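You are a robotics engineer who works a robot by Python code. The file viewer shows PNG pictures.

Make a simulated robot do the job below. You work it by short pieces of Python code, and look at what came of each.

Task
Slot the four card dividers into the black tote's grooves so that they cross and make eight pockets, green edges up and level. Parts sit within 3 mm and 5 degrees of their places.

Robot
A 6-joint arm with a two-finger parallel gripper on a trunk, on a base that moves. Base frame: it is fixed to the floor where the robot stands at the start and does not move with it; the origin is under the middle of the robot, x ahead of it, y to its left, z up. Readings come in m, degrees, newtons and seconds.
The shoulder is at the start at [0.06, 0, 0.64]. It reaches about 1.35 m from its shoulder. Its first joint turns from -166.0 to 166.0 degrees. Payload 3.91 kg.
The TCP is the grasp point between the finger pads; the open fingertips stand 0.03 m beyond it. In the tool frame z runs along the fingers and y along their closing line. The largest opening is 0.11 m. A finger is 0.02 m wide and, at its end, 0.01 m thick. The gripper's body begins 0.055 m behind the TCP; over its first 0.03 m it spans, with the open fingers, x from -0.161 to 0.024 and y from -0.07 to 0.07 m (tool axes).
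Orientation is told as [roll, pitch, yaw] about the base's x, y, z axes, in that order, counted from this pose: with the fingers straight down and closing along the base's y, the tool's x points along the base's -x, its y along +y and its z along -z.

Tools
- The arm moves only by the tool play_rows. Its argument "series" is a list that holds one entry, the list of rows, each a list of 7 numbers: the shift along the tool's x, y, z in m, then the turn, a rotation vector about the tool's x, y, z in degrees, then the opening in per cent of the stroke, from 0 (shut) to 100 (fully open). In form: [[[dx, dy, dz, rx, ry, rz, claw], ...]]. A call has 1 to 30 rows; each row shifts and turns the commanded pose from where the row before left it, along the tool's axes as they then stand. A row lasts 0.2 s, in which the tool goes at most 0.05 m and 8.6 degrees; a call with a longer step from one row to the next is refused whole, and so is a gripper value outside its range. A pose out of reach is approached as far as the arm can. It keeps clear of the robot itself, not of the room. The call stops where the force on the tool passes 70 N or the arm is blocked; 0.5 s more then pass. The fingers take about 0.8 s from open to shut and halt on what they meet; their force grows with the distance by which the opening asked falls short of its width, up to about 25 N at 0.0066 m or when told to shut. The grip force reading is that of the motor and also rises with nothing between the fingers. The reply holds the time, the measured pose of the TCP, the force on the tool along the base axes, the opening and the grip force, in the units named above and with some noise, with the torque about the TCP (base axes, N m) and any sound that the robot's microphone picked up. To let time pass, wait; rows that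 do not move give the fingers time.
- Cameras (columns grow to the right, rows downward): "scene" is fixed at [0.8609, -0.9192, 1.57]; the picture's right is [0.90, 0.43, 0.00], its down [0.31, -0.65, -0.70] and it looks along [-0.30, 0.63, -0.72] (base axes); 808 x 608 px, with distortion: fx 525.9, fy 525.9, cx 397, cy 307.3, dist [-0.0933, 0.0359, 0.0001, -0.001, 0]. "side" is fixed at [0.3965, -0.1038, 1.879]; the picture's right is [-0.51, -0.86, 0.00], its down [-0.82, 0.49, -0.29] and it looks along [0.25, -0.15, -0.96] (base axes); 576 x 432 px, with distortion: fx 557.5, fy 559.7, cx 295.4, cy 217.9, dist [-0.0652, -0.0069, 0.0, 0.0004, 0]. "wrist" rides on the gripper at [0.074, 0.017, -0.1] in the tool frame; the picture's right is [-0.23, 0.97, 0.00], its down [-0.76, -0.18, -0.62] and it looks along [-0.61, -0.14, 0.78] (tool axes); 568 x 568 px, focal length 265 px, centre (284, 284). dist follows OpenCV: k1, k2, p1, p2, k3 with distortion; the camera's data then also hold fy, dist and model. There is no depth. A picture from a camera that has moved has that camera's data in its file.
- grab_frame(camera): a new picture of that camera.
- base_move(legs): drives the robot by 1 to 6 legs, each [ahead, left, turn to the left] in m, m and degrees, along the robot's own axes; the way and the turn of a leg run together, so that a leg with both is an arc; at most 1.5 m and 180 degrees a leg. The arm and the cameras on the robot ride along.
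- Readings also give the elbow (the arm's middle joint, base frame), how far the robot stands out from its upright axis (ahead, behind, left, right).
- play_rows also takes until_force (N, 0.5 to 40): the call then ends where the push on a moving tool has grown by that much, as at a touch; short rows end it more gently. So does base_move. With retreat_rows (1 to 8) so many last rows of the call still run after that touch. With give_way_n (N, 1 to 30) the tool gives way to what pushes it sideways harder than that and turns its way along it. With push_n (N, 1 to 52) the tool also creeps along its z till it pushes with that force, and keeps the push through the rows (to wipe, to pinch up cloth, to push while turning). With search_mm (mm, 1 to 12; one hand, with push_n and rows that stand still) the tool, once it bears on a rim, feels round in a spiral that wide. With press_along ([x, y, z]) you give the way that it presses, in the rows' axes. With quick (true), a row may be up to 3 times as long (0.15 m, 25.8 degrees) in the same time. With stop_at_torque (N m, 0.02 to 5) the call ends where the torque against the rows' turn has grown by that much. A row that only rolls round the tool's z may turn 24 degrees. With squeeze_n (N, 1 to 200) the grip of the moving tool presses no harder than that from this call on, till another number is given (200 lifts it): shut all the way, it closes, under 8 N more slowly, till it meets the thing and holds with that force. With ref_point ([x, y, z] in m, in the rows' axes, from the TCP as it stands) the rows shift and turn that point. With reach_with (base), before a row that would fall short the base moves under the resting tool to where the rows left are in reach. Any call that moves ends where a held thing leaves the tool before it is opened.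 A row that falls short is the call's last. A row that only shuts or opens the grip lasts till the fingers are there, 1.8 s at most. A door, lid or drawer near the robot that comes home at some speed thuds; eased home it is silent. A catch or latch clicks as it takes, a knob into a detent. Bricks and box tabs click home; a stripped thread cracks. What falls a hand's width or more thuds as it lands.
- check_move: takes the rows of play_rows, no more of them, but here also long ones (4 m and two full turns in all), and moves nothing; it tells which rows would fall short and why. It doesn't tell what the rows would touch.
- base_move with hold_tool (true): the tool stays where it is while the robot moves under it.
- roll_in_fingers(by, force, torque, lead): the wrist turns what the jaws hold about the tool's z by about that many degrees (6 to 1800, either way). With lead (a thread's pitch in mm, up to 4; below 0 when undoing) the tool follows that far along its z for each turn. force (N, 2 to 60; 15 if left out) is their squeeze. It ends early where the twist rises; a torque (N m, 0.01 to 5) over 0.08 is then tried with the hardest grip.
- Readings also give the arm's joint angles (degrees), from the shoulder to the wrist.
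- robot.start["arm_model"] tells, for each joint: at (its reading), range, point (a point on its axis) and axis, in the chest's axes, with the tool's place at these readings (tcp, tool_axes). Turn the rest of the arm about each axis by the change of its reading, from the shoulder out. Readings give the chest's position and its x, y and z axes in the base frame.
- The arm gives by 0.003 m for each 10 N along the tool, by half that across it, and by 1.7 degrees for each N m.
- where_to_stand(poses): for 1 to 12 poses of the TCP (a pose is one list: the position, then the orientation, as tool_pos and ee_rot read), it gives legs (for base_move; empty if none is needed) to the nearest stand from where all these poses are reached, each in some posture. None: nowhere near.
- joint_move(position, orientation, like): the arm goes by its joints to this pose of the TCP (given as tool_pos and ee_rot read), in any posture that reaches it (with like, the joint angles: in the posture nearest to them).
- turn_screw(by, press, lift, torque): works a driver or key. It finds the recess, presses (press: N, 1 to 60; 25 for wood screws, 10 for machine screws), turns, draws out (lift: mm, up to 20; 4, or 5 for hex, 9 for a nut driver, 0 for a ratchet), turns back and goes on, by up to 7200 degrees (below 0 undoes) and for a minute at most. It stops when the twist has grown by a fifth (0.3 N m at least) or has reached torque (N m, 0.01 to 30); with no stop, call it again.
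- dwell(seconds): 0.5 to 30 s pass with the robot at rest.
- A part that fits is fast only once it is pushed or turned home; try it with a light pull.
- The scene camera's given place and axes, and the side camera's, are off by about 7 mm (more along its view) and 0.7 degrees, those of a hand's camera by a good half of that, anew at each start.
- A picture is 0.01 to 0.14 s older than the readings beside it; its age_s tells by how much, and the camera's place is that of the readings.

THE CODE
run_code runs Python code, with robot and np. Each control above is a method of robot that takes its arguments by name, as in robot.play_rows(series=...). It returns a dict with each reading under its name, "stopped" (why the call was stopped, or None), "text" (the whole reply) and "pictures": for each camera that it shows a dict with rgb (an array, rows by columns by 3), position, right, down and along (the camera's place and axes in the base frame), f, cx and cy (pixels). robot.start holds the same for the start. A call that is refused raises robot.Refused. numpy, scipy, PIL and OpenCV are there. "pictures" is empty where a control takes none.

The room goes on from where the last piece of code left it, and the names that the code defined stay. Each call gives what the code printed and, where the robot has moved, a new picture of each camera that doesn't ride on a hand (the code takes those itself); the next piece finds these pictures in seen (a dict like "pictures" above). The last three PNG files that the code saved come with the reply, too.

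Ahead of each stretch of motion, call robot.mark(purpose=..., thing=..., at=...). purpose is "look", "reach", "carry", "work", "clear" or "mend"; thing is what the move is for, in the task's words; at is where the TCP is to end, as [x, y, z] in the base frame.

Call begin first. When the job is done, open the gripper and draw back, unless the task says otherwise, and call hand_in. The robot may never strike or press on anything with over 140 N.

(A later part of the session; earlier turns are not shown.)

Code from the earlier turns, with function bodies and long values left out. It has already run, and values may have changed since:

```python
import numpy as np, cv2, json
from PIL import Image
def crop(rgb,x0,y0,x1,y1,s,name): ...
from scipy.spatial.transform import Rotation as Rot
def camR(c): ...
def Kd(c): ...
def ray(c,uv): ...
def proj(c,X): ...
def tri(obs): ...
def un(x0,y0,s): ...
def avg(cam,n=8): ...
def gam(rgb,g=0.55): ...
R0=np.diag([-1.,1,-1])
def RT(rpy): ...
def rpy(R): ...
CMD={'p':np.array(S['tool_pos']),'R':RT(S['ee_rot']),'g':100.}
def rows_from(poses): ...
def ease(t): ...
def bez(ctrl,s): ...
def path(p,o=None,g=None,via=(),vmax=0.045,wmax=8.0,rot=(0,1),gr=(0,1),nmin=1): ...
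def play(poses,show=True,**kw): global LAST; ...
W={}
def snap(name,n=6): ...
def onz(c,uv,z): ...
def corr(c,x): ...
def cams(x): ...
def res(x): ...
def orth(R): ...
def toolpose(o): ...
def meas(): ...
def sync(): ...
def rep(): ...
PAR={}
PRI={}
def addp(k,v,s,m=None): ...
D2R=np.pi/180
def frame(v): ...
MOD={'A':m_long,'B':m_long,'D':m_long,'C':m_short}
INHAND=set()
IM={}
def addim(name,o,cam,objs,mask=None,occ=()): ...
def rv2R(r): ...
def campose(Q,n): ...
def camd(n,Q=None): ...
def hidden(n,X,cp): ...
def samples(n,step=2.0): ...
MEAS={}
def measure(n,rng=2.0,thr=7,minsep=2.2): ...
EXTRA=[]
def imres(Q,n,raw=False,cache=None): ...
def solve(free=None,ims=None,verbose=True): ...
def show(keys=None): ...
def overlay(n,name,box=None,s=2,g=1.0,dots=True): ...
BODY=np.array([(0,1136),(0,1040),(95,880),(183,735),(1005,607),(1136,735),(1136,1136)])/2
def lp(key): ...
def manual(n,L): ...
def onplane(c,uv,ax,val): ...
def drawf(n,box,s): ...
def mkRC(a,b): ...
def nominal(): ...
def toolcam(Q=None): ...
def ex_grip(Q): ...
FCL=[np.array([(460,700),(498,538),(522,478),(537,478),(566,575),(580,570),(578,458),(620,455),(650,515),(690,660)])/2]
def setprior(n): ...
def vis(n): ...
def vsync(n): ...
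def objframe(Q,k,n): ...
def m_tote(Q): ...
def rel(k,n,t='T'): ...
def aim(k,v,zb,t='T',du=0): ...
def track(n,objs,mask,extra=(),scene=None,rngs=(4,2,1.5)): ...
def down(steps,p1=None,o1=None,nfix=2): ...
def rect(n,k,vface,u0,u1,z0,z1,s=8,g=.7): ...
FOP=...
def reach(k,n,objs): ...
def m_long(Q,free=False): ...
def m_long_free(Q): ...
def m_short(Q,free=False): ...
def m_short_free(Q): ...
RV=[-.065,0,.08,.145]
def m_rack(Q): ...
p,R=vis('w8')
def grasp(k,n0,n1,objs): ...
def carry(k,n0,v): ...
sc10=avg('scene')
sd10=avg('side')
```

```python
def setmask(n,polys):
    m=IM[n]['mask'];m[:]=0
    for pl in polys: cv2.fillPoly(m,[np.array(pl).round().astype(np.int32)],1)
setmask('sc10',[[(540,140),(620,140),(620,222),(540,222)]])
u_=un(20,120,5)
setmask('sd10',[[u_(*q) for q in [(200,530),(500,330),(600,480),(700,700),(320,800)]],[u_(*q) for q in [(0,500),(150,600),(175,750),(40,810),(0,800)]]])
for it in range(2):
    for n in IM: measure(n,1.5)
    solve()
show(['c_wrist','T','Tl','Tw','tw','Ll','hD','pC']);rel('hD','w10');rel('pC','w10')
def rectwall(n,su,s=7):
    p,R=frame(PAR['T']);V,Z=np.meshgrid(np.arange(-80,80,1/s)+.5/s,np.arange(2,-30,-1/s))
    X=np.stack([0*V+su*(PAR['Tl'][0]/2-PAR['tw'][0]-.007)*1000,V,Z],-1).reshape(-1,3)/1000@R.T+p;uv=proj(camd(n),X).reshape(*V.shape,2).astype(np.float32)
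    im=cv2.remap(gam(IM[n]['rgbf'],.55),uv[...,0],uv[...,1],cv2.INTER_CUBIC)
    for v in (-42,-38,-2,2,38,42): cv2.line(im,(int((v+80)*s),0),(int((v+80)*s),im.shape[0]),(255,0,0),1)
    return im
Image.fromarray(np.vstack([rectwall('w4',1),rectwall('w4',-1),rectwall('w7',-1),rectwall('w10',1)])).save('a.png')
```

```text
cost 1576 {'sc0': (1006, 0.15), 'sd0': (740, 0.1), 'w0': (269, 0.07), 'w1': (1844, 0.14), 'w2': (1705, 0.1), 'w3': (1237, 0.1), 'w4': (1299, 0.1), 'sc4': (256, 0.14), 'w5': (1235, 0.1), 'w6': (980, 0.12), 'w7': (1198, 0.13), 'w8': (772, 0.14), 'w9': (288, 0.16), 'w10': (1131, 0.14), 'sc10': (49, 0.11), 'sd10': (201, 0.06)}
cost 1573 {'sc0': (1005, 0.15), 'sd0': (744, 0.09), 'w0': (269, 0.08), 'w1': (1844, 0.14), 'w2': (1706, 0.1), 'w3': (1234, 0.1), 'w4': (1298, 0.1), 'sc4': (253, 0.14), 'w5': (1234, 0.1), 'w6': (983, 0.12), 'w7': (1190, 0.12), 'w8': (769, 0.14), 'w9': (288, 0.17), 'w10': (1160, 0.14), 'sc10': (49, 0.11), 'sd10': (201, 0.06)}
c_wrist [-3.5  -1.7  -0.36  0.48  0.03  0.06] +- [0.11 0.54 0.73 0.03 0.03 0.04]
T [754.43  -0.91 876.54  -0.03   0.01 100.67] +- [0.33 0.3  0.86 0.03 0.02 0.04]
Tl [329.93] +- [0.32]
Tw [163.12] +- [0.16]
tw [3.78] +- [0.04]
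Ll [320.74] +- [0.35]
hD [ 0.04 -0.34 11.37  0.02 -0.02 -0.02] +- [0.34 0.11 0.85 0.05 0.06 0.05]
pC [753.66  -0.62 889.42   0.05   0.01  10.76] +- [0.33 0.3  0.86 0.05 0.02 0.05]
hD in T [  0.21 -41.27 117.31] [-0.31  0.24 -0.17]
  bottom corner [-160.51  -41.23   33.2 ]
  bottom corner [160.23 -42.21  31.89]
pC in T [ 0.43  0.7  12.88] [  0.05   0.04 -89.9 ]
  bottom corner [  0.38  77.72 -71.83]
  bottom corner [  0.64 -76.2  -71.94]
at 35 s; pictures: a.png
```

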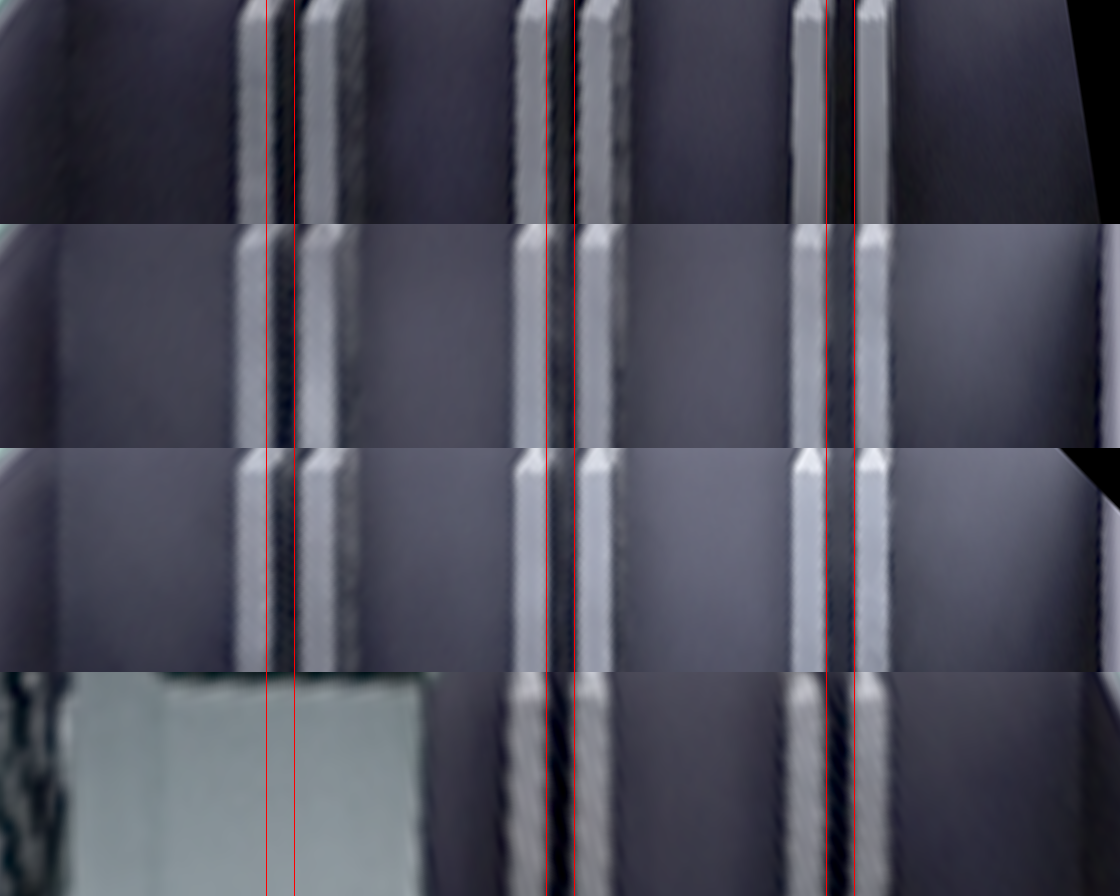

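```python
def lower1(k,n0,n1,v,objs):
    vsync(n0);p,o_=aim('h'+k,v,0.005,du=0.0001);d=(CMD['p'][2]-p[2])*1000
    st=np.array([2,4,5,5,4,3,2,1.5]);play(down(st*d/st.sum(),p,o_,nfix=3),until_force=4)
    track(n1,objs,FCL,rngs=(4,2,1.5));rel('h'+k,n1);print('off',(vis(n1)[0]-CMD['p'])*1000,rpy(vis(n1)[1])-rpy(CMD['R']))
    overlay(n1,'a.png',(0,0,568,360),2.4,.6,False)
    fixedview(k,n1)
def fixedview(k,n1,occ=('T',)):
    for cam,nm,box,s,fn in [('scene','tsc',(480,180,610,335),6,'b.png'),('side','tsd',(20,120,255,345),4,'c.png')]:
        o=avg(cam);o['hand']=n1;addim(nm,o,cam,['h'+k],occ=occ);overlay(nm,fn,box,s,.7,False);del IM[nm]
lower1('D','w10','w11',-0.0398,['T','pC','hD'])
```

```text
vis [0.7946 0.0068 0.9825] [ -0.3536   0.2588 100.5139] off [ 1.7126 -0.3056  0.3881] [-0.2465  0.2635 -0.1749]
t: 36.8
tool_pos: [0.7935, 0.0062, 0.9547]
ee_rot: [-0.3, -0.3, 100.4]
force: [-0.4, -0.2, -0.7]
torque: [0.0, 0.03, 0.03]
width: 0.0036
grasp_force: 25.1
joint angles: [-0.4, 13.2, 0.0, 86.1, 0.3, 80.1, -100.1]
elbow: [0.2416, 0.0013, 1.206]
joints allow a turn about the tool's z of: [270.0, -70.0]
robot x, y, heading: [-0.0026, -0.002, -0.1]
stands out: [0.853, 0.305, 0.305, 0.305]
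chest position: [0.0638, -0.0005, 0.6399]
chest axes: [[1.0, 0.0, -0.0042], [0.0, 1.0, -0.0001], [0.0042, 0.0001, 1.0]]
cmd [0.7932 0.0064 0.955 ] [ -0.0473   0.0236 100.6886]
cost 199 {'w11': (1279, 0.15)}
i_w11 [-0.87  0.75  0.25 -0.09  0.03  0.11] +- [0.16 0.1  0.12 0.03 0.04 0.02]
hD in T [  0.   -39.47  89.62] [-0.22 -0.21 -0.21]
  bottom corner [-160.05  -39.19    4.26]
  bottom corner [160.68 -40.38   5.44]
off [-0.2751 -0.1064 -0.1494] [-0.2164 -0.2107 -0.2127]
at 37 s; pictures: scene, side, a.png, b.png, c.png
```

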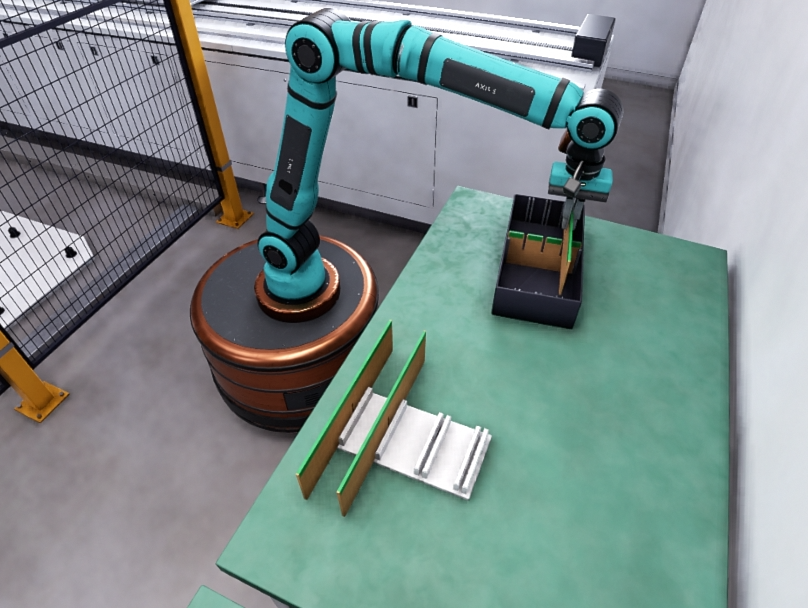

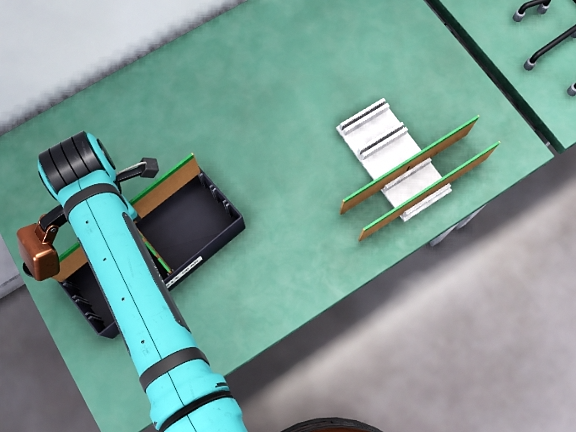

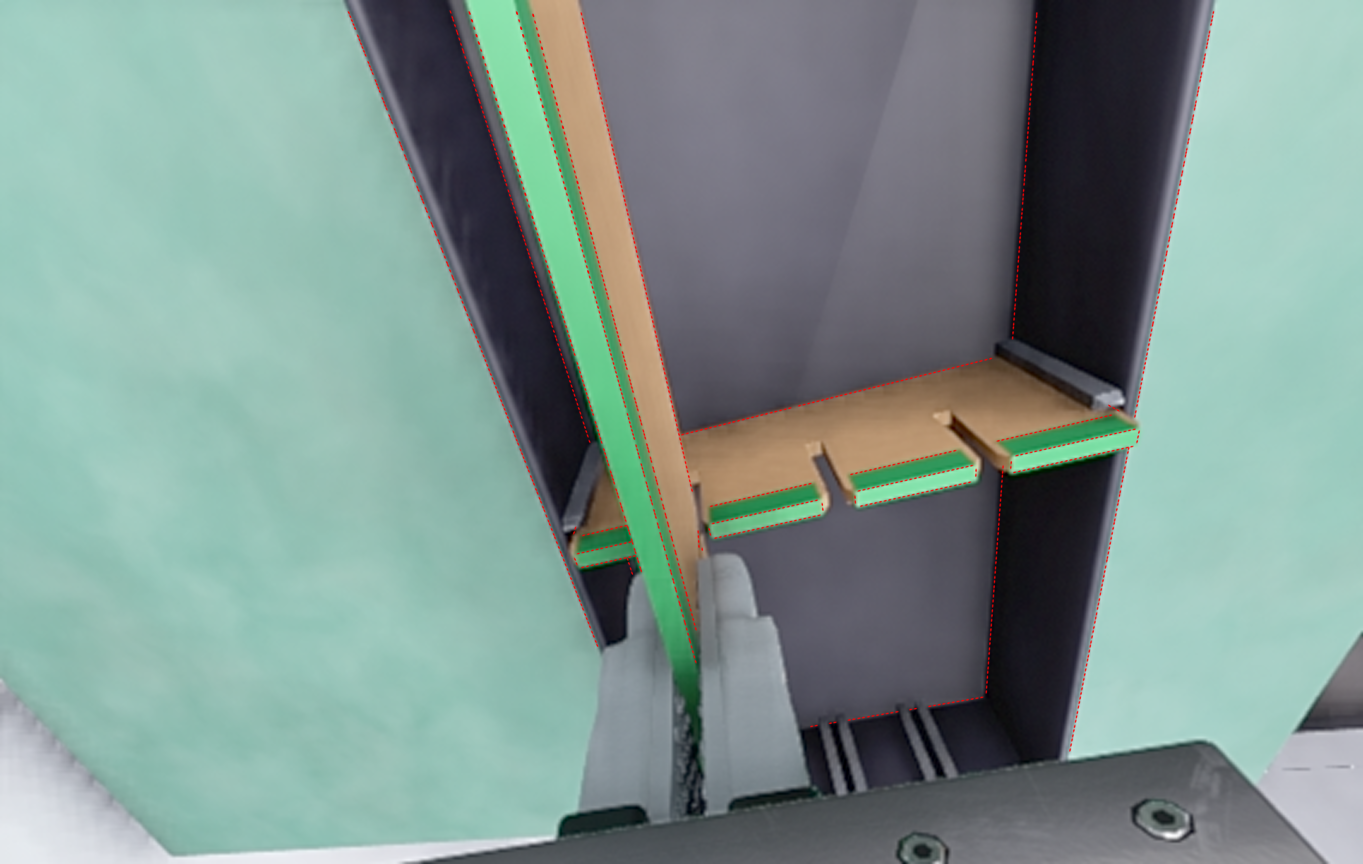

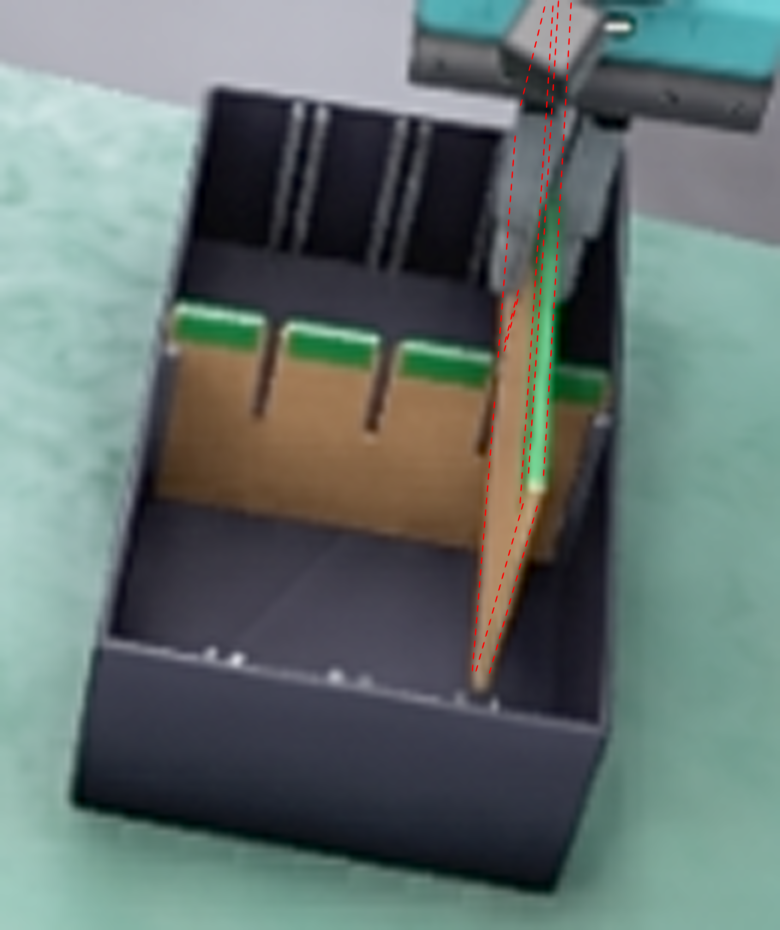

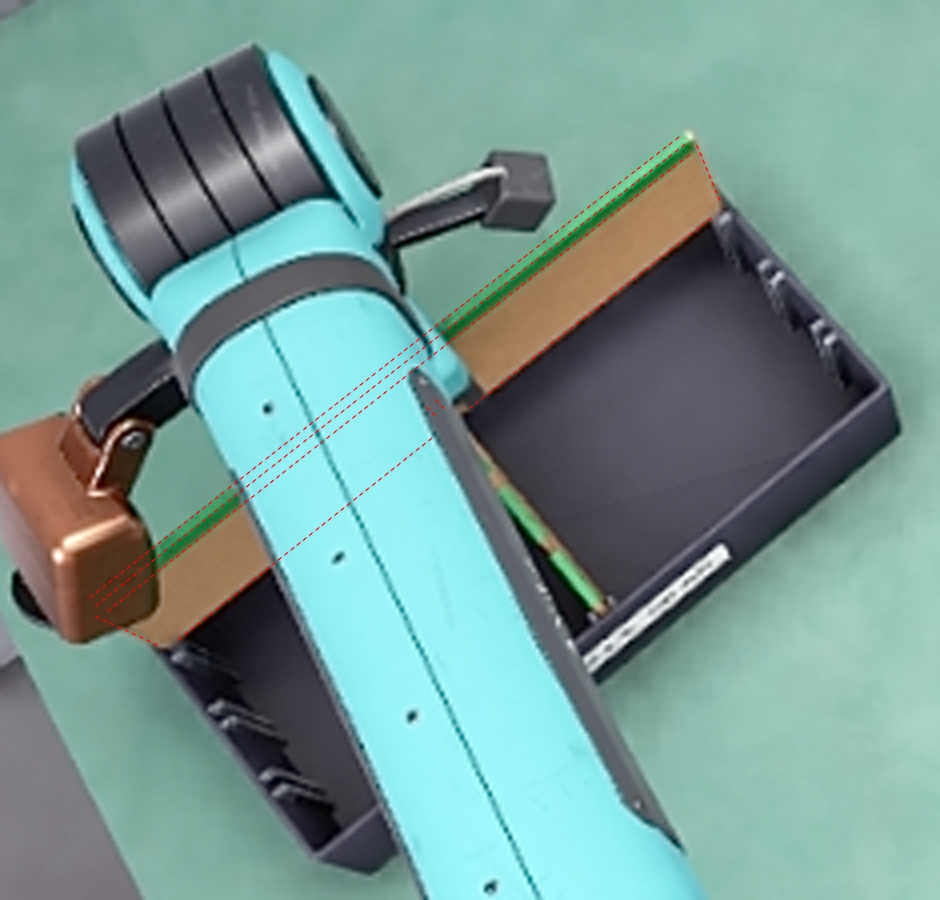

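```python
def seat(k,n1,objs,dyaw=0,dp=(0,0)):
    o_=rpy(CMD['R'])+[0,0,dyaw];p=CMD['p']+frame(PAR['T'])[1]@[dp[0]/1000,dp[1]/1000,0]
    play(down([2]*7+[3.5]+[5]*10+[3.5,2.5]+[1.2]*6,p,o_),until_force=5)
    track(n1,objs,FCL,rngs=(5,3,2,1.5));rel('h'+k,n1)
    overlay(n1,'a.png',(0,0,568,360),2.4,.6,False);fixedview(k,n1)
seat('D','w12',['T','pC','hD'],dyaw=.2)
```

```text
STOPPED stopped in row 14: the force on the tool changed by as much as was asked; the commanded pose now lies on the row's line, as far along as the tool got
t: 40.1
tool_pos: [0.7928, 0.0049, 0.9205]
ee_rot: [-0.2, -0.2, 100.8]
force: [0.3, 1.1, 2.7]
torque: [-0.04, 0.03, -0.11]
width: 0.0036
grasp_force: 25.2
joint angles: [-0.3, 13.7, 0.0, 89.1, 0.4, 76.8, -100.5]
elbow: [0.2456, 0.002, 1.2051]
joints allow a turn about the tool's z of: [270.0, -70.0]
robot x, y, heading: [-0.0026, -0.002, -0.1]
stands out: [0.853, 0.305, 0.305, 0.305]
chest position: [0.0636, -0.0004, 0.6399]
chest axes: [[1.0, 0.0001, -0.0039], [-0.0001, 1.0, -0.0001], [0.0039, 0.0001, 1.0]]
stopped in row 14: the force on the tool changed by as much as was asked; the commanded pose now lies on the row's line, as far along as the tool got
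cmd [0.7928 0.0049 0.9205] [ -0.2  -0.2 100.8]
cost 260 {'w12': (1303, 0.24)}
i_w12 [ 0.26  0.13 -0.37 -0.02  0.02  0.07] +- [0.13 0.09 0.1  0.03 0.04 0.02]
hD in T [ -0.9  -39.25  55.45] [-0.07 -0.28  0.18]
  bottom corner [-160.85  -39.87  -30.1 ]
  bottom corner [159.88 -38.85 -28.53]
at 40 s; pictures: scene, side, a.png, b.png, c.png
```

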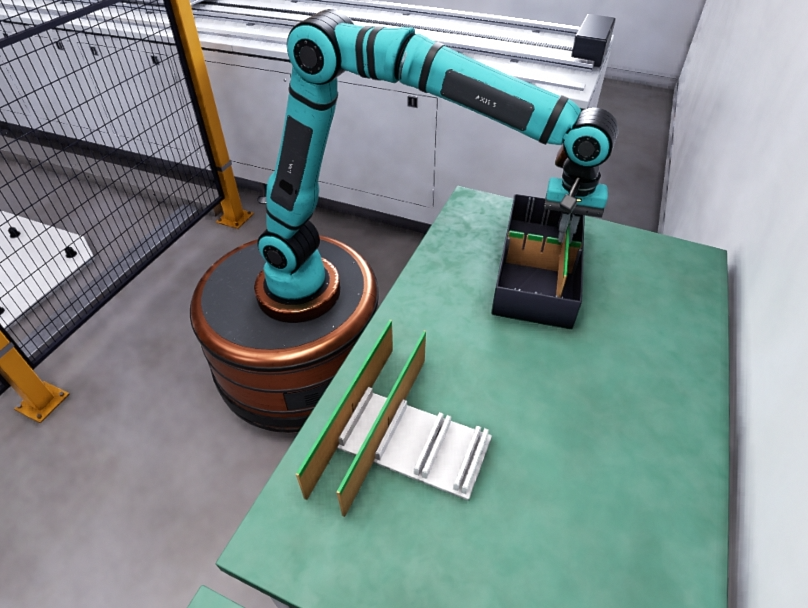

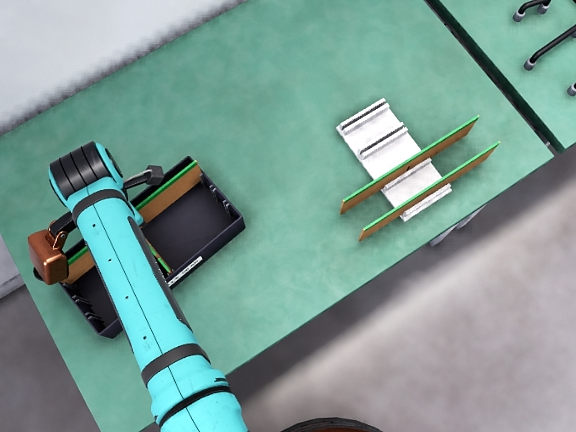

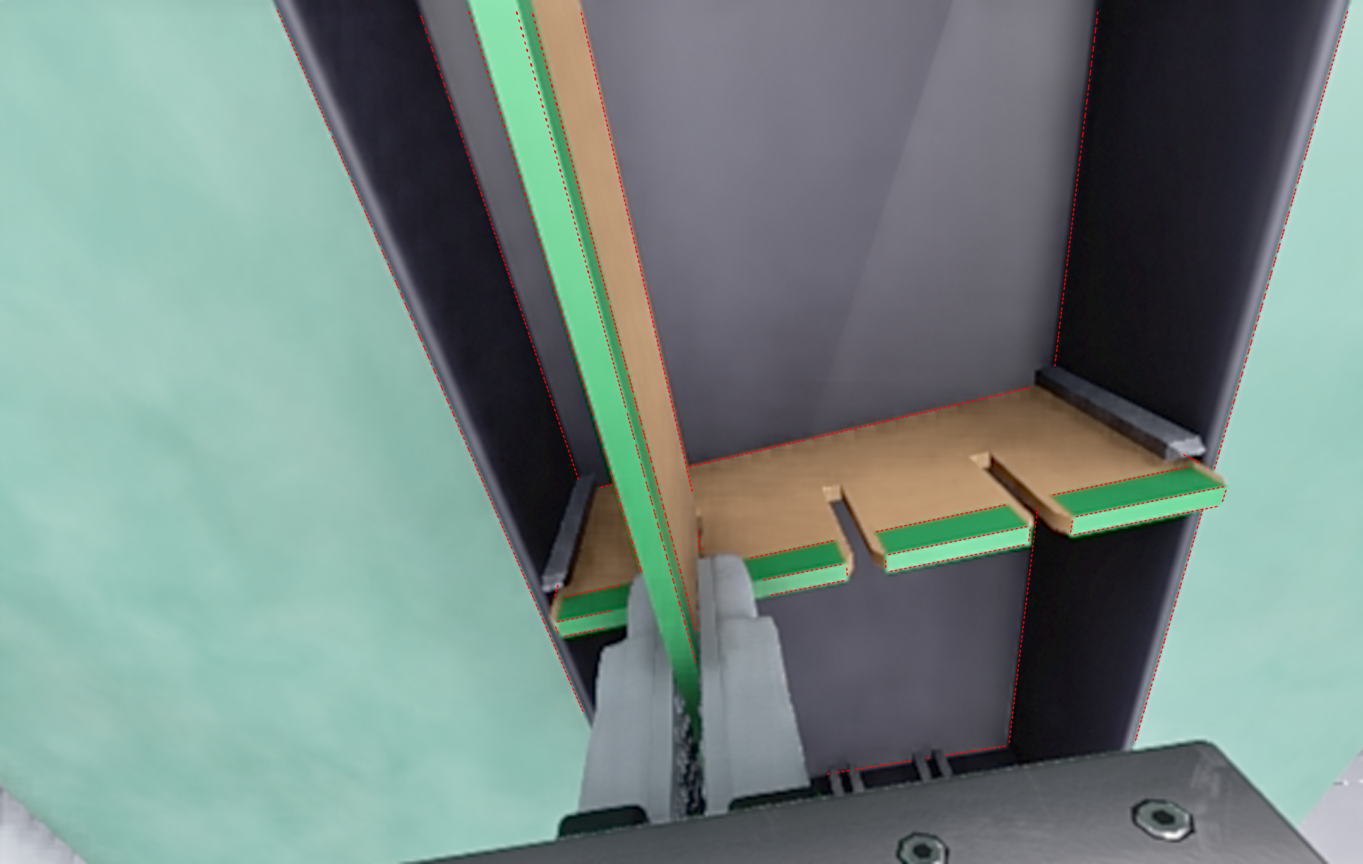

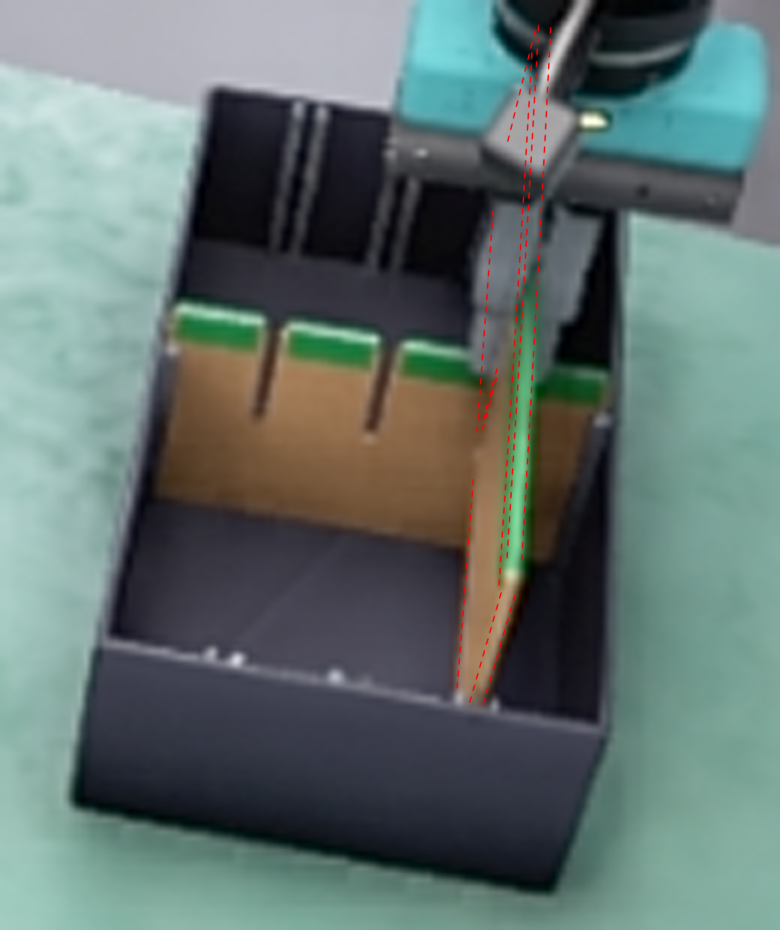

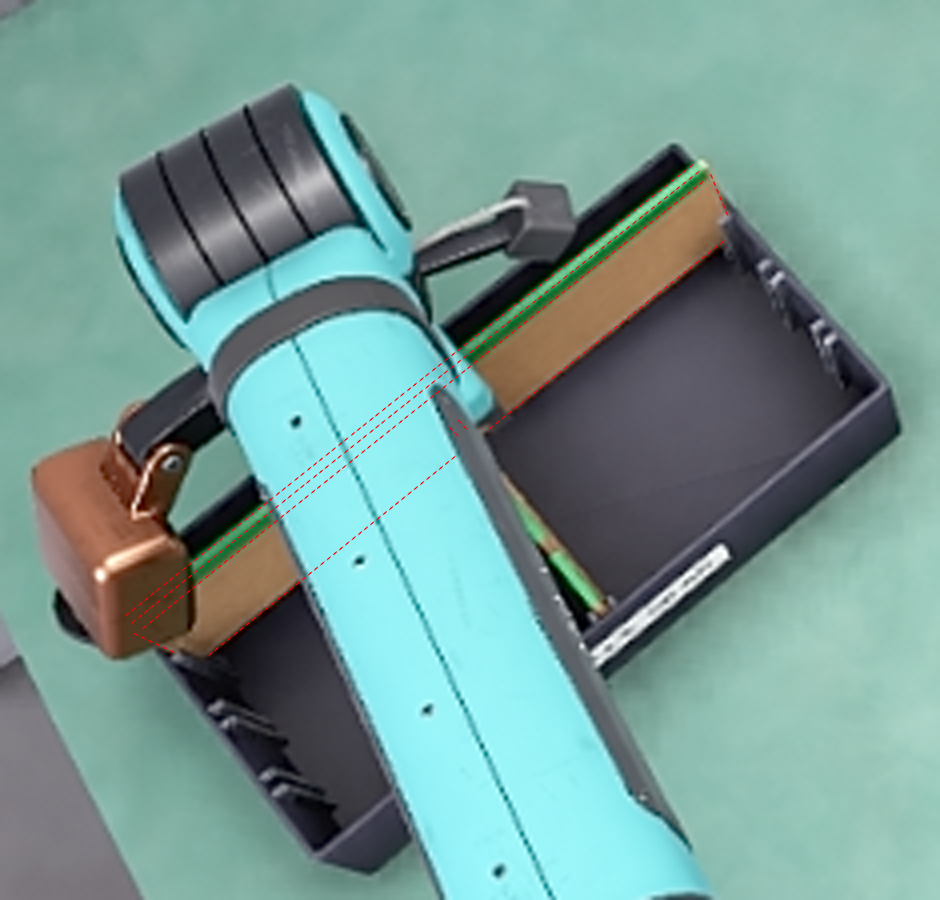

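```python
vsync('w12');q,Q=frame(PAR['T'])
p=CMD['p']+Q@[.0009,-.0003,.0006];R=RT(rpy(CMD['R'])+[0,0,-.15])
robot.mark(purpose='mend',thing='long card divider',at=p.tolist())
r=play([(p,R,0.),(p,R,0.),(p,R,10.)])
snap('w13');crop(gam(W['w13']['rgbf'],.6),0,0,568,360,2.4,'a.png')
crop(gam(avg('scene')['rgbf'],.7),480,180,610,335,6,'b.png');crop(gam(avg('side')['rgbf'],.7),20,120,255,345,4,'c.png')
```

```text
vis [0.7928 0.0054 0.9206] [ -0.1206  -0.2569 100.8711] off [0.0303 0.5206 0.1389] [ 0.0794 -0.0569  0.0711]
t: 41.3
tool_pos: [0.7942, 0.0069, 0.921]
ee_rot: [-0.1, -0.3, 100.6]
force: [-0.3, -1.1, -0.2]
mean force: [0.31, -0.22, 0.17]
torque: [0.0, -0.01, 0.01]
width: 0.0104
grasp_force: 0.0
joint angles: [-0.4, 13.7, 0.0, 89.0, 0.3, 77.0, -100.2]
elbow: [0.2504, 0.0034, 1.203]
joints allow a turn about the tool's z of: [270.0, -70.0]
robot x, y, heading: [-0.0026, -0.002, -0.1]
stands out: [0.854, 0.305, 0.305, 0.305]
chest position: [0.0638, -0.0005, 0.6399]
chest axes: [[1.0, 0.0, -0.0042], [0.0, 1.0, 0.0], [0.0042, 0.0, 1.0]]
cmd [0.793  0.0064 0.9212] [ -0.1206  -0.2569 100.7211]
at 41 s; pictures: scene, side, a.png, b.png, c.png
```

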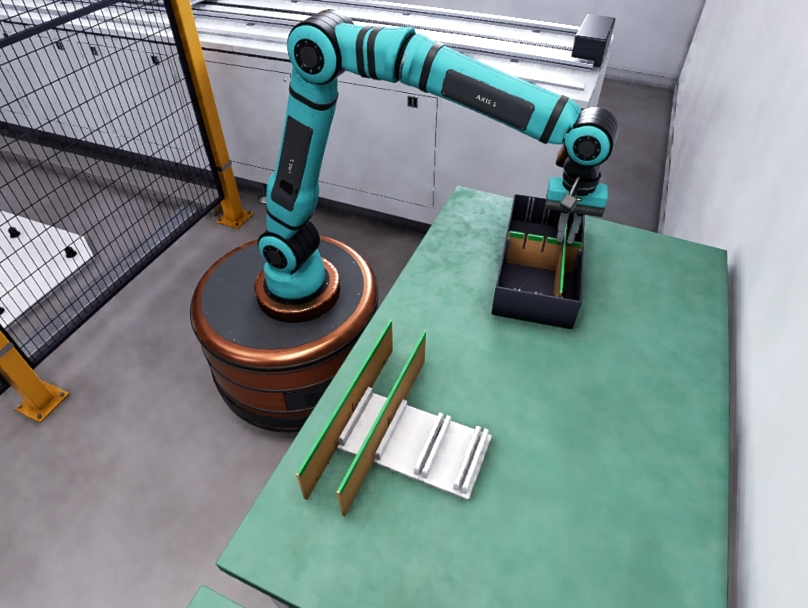

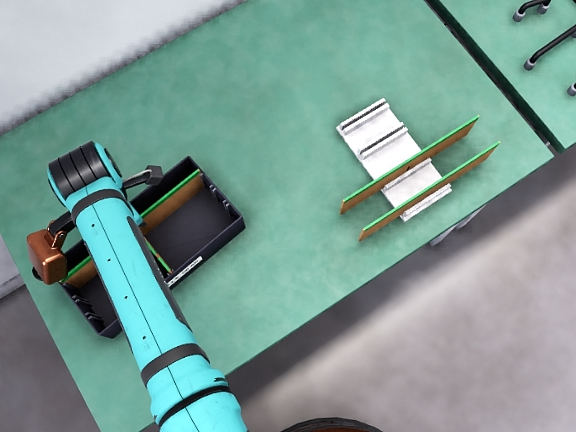

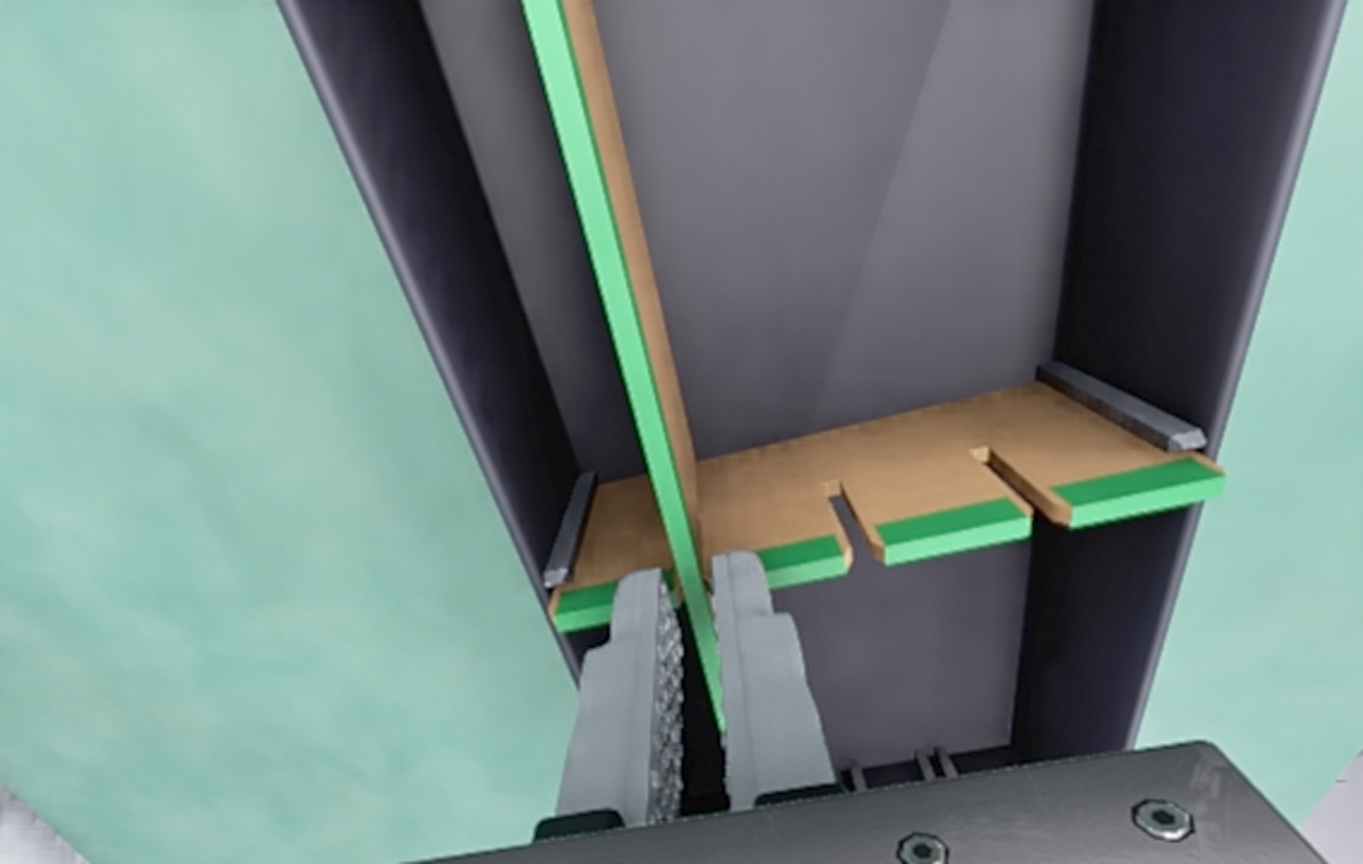

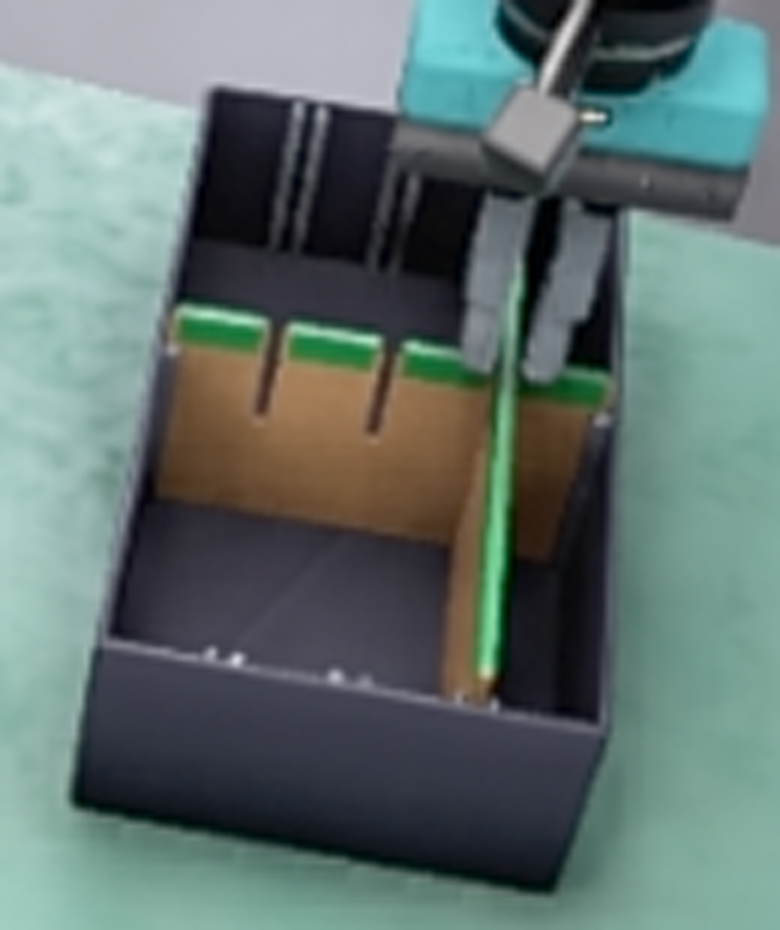

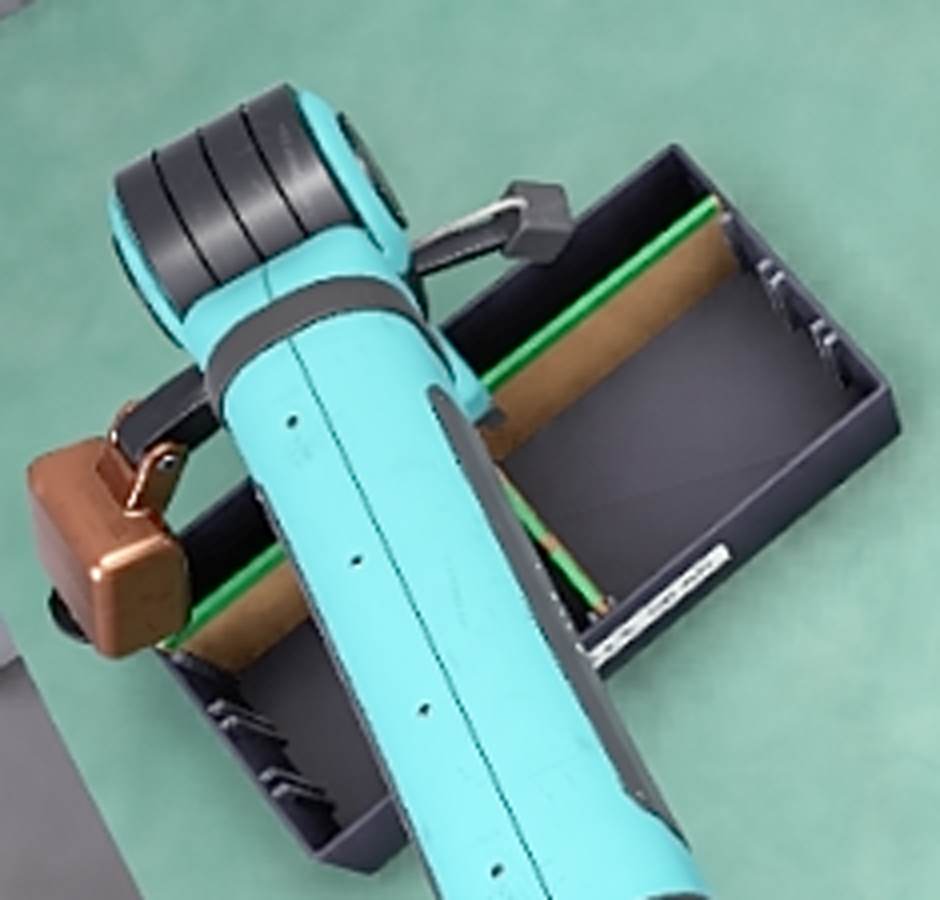

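```python
def placed(name,v,short=False,z=.0129):
    q,Q=frame(PAR['T']);addp(name,np.r_[q+Q@[0,v,z],0,0,PAR['T'][5]-(90*D2R if short else 0)],[.002,.002,.004,1*D2R,1*D2R,1*D2R]);MOD[name]=m_short_free if short else m_long_free
placed('pD',-.04);placed('pC2',0,True)
FH=[np.array([(440,700),(480,538),(510,476),(558,470),(574,530),(574,690)])/2,np.array([(590,458),(632,452),(665,512),(702,660),(600,680),(590,520)])/2]
addim('w13',W['w13'],'wrist',['T','pC2','pD'],[BODY]+FH);setprior('w13');PAR['i_w13']=PRI['i_w13'][0].copy()
u_=un(20,120,4)
addim('sd13',avg('side'),'side',['T','pD'],[[u_(*q) for q in [(100,150),(330,80),(520,420),(520,480),(640,640),(760,900),(430,900),(230,480)]],[u_(*q) for q in [(20,450),(150,400),(205,560),(195,640),(110,670),(40,640)]],[u_(*q) for q in [(400,240),(510,170),(580,180),(590,260),(420,320)]]],occ=['pC2'])
addim('sc13',avg('scene'),'scene',['T','pC2','pD'],[[(544,170),(612,170),(612,220),(582,222),(576,247),(553,245),(553,215),(544,212)]])
L=['w13','sd13','sc13']
for rng in (4,2.5,1.5,1.5):
    for n in L: measure(n,rng if n[0]=='w' else min(rng,2))
    solve(['i_w13','pD','pC2'],L)
rel('pD','w13');rel('pC2','w13');show(['pD','pC2'])
T0=PAR['T'].copy();solve(['T'],['sd13','sc13']);print((PAR['T']-T0)[:3]*1000,(PAR['T']-T0)[3:]/D2R);PAR['T']=T0
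overlay('w13','a.png',(0,0,568,360),2.4,.6,False);overlay('sd13','c.png',(20,120,255,345),4,.7,False)
```

```text
cost 516 {'w13': (1169, 0.22), 'sd13': (378, 0.09), 'sc13': (311, 0.22)}
cost 468 {'w13': (1202, 0.16), 'sd13': (324, 0.09), 'sc13': (290, 0.24)}
cost 397 {'w13': (1068, 0.15), 'sd13': (360, 0.09), 'sc13': (284, 0.21)}
cost 401 {'w13': (1224, 0.16), 'sd13': (361, 0.09), 'sc13': (288, 0.22)}
pD in T [ -1.06 -39.77  13.38] [-0.03 -0.21  0.19]
  bottom corner [-161.12  -40.33  -71.97]
  bottom corner [159.61 -39.29 -70.81]
pC2 in T [-1.13  0.26 13.52] [  0.54  -0.36 -90.  ]
  bottom corner [ -0.34  76.7  -71.72]
  bottom corner [ -0.33 -77.22 -70.76]
pD [793.71   5.41 889.93  -0.06  -0.2  100.85] +- [0.12 0.73 0.38 0.06 0.22 0.07]
pC2 [754.38  -2.08 890.06   0.53  -0.38  10.67] +- [0.11 0.22 0.14 0.06 0.12 0.07]
cost 214 {'sd13': (361, 0.08), 'sc13': (288, 0.22)}
[-0.0069 -0.2543  0.1177] [ 0.0439 -0.0138  0.0092]
at 41 s; pictures: a.png, c.png
```

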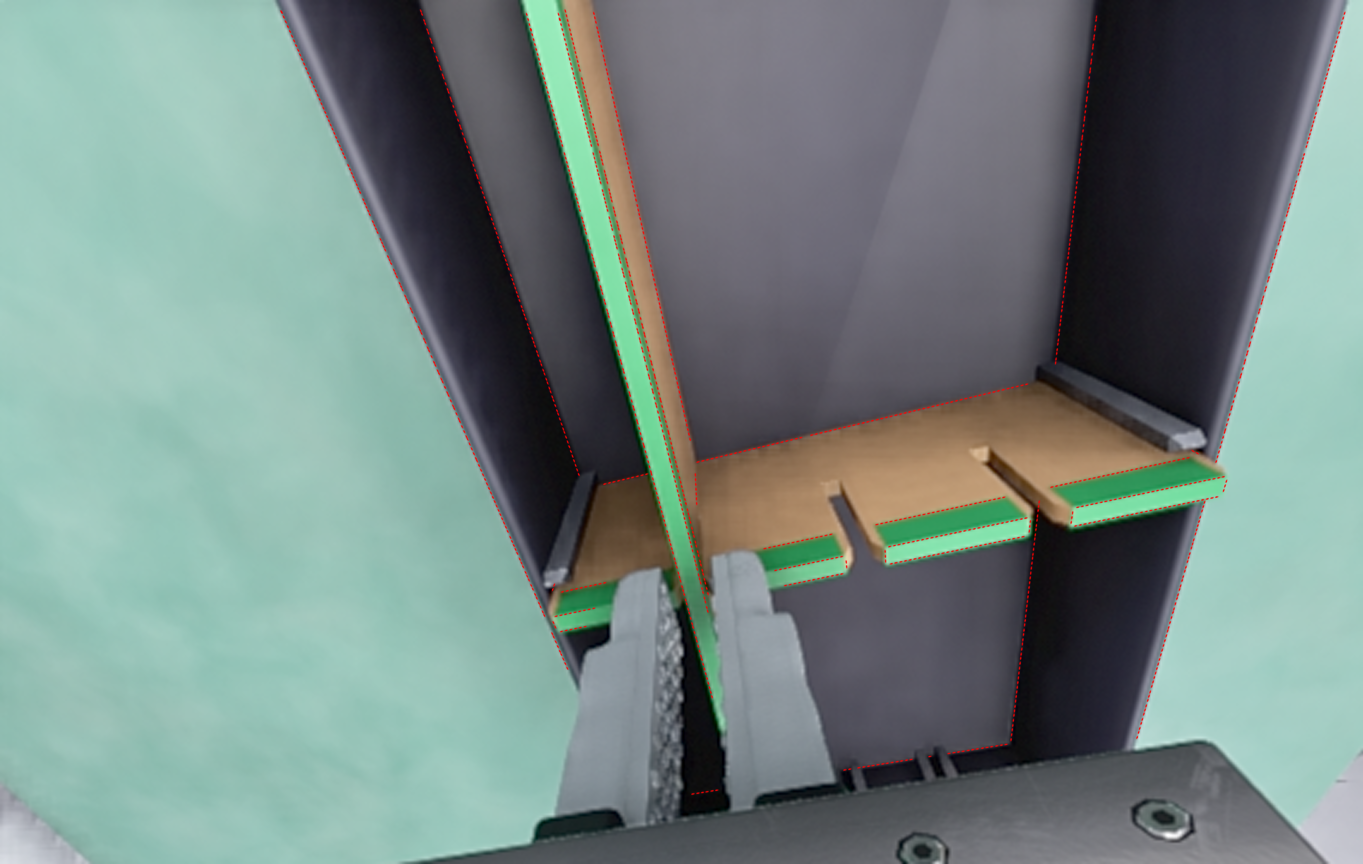

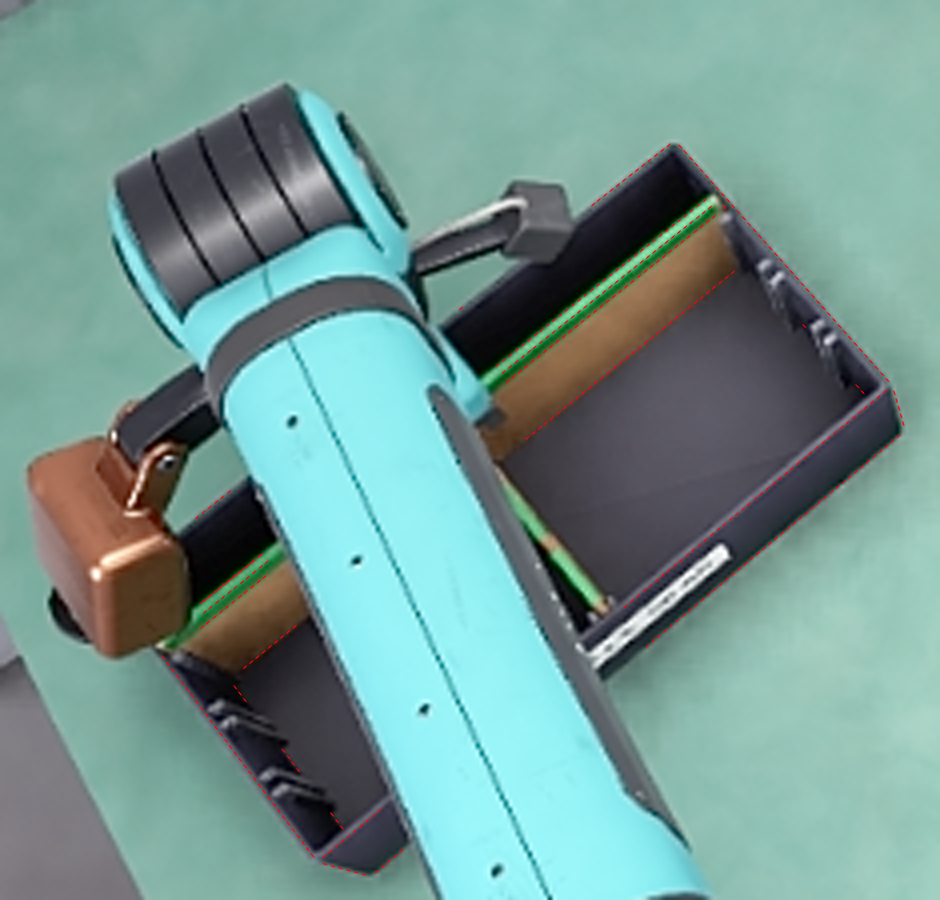

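```python
DU=0.019
def reach(k,n0,n1,objs):
    vsync(n0);q,Q=frame(PAR[k]);g=q+Q@[DU,.0003,-.011];p0=CMD['p'].copy()
    robot.mark(purpose='reach',thing='long card divider',at=g.tolist())
    pp=path(g+[0,0,.012],[0,0,PAR[k][5]/D2R],25,via=[[p0[0],p0[1],1.0],[g[0],g[1],1.02],[g[0],g[1],.99]],rot=(0.05,.72),gr=(0.02,.5))
    t=robot.check_move(series=[rows_from(pp)])['text'];assert t.startswith('every'),t
    play(pp);track(n1,objs,FOP,rngs=(6,3,2,1.5))
    p,R=vis(n1);print(p,rpy(R),(R@R0).T@(PAR[k][:3]-p)*1000)
    overlay(n1,'a.png',(0,0,568,360),2.4,.8,False)
reach('B','w13','w14',['R','A','B'])
```

```text
vis [0.7932 0.0057 0.9215] [ -0.143   -0.2    100.6941] off [ 0.2902 -0.6563  0.2242] [-0.0224  0.057  -0.0271]
t: 46.3
tool_pos: [0.6372, -0.4913, 0.8918]
ee_rot: [0.2, -0.1, 92.2]
force: [0.9, -0.4, -0.1]
torque: [-0.02, 0.02, -0.01]
width: 0.0282
grasp_force: 0.0
joint angles: [40.4, 16.6, 0.0, 88.2, 0.0, 75.2, -132.6]
elbow: [0.22, -0.1382, 1.1946]
joints allow a turn about the tool's z of: [300.0, -40.0]
robot x, y, heading: [-0.0026, -0.002, -0.1]
stands out: [0.704, 0.305, 0.305, 0.592]
chest position: [0.0626, -0.0016, 0.6386]
chest axes: [[1.0, 0.0, -0.0036], [0.0, 1.0, 0.0023], [0.0036, -0.0023, 1.0]]
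cmd [ 0.6373 -0.4919  0.8926] [ 0.      0.     92.2617]
cost 129 {'w14': (1320, 0.16)}
i_w14 [-1.59 -0.8   0.13 -0.08 -0.06  0.09] +- [0.06 0.13 0.09 0.04 0.02 0.02]
[ 0.6373 -0.4906  0.8915] [ 0.1994 -0.1266 92.2058] [-20.3274  -0.271    0.1402]
at 46 s; pictures: scene, side, a.png
```

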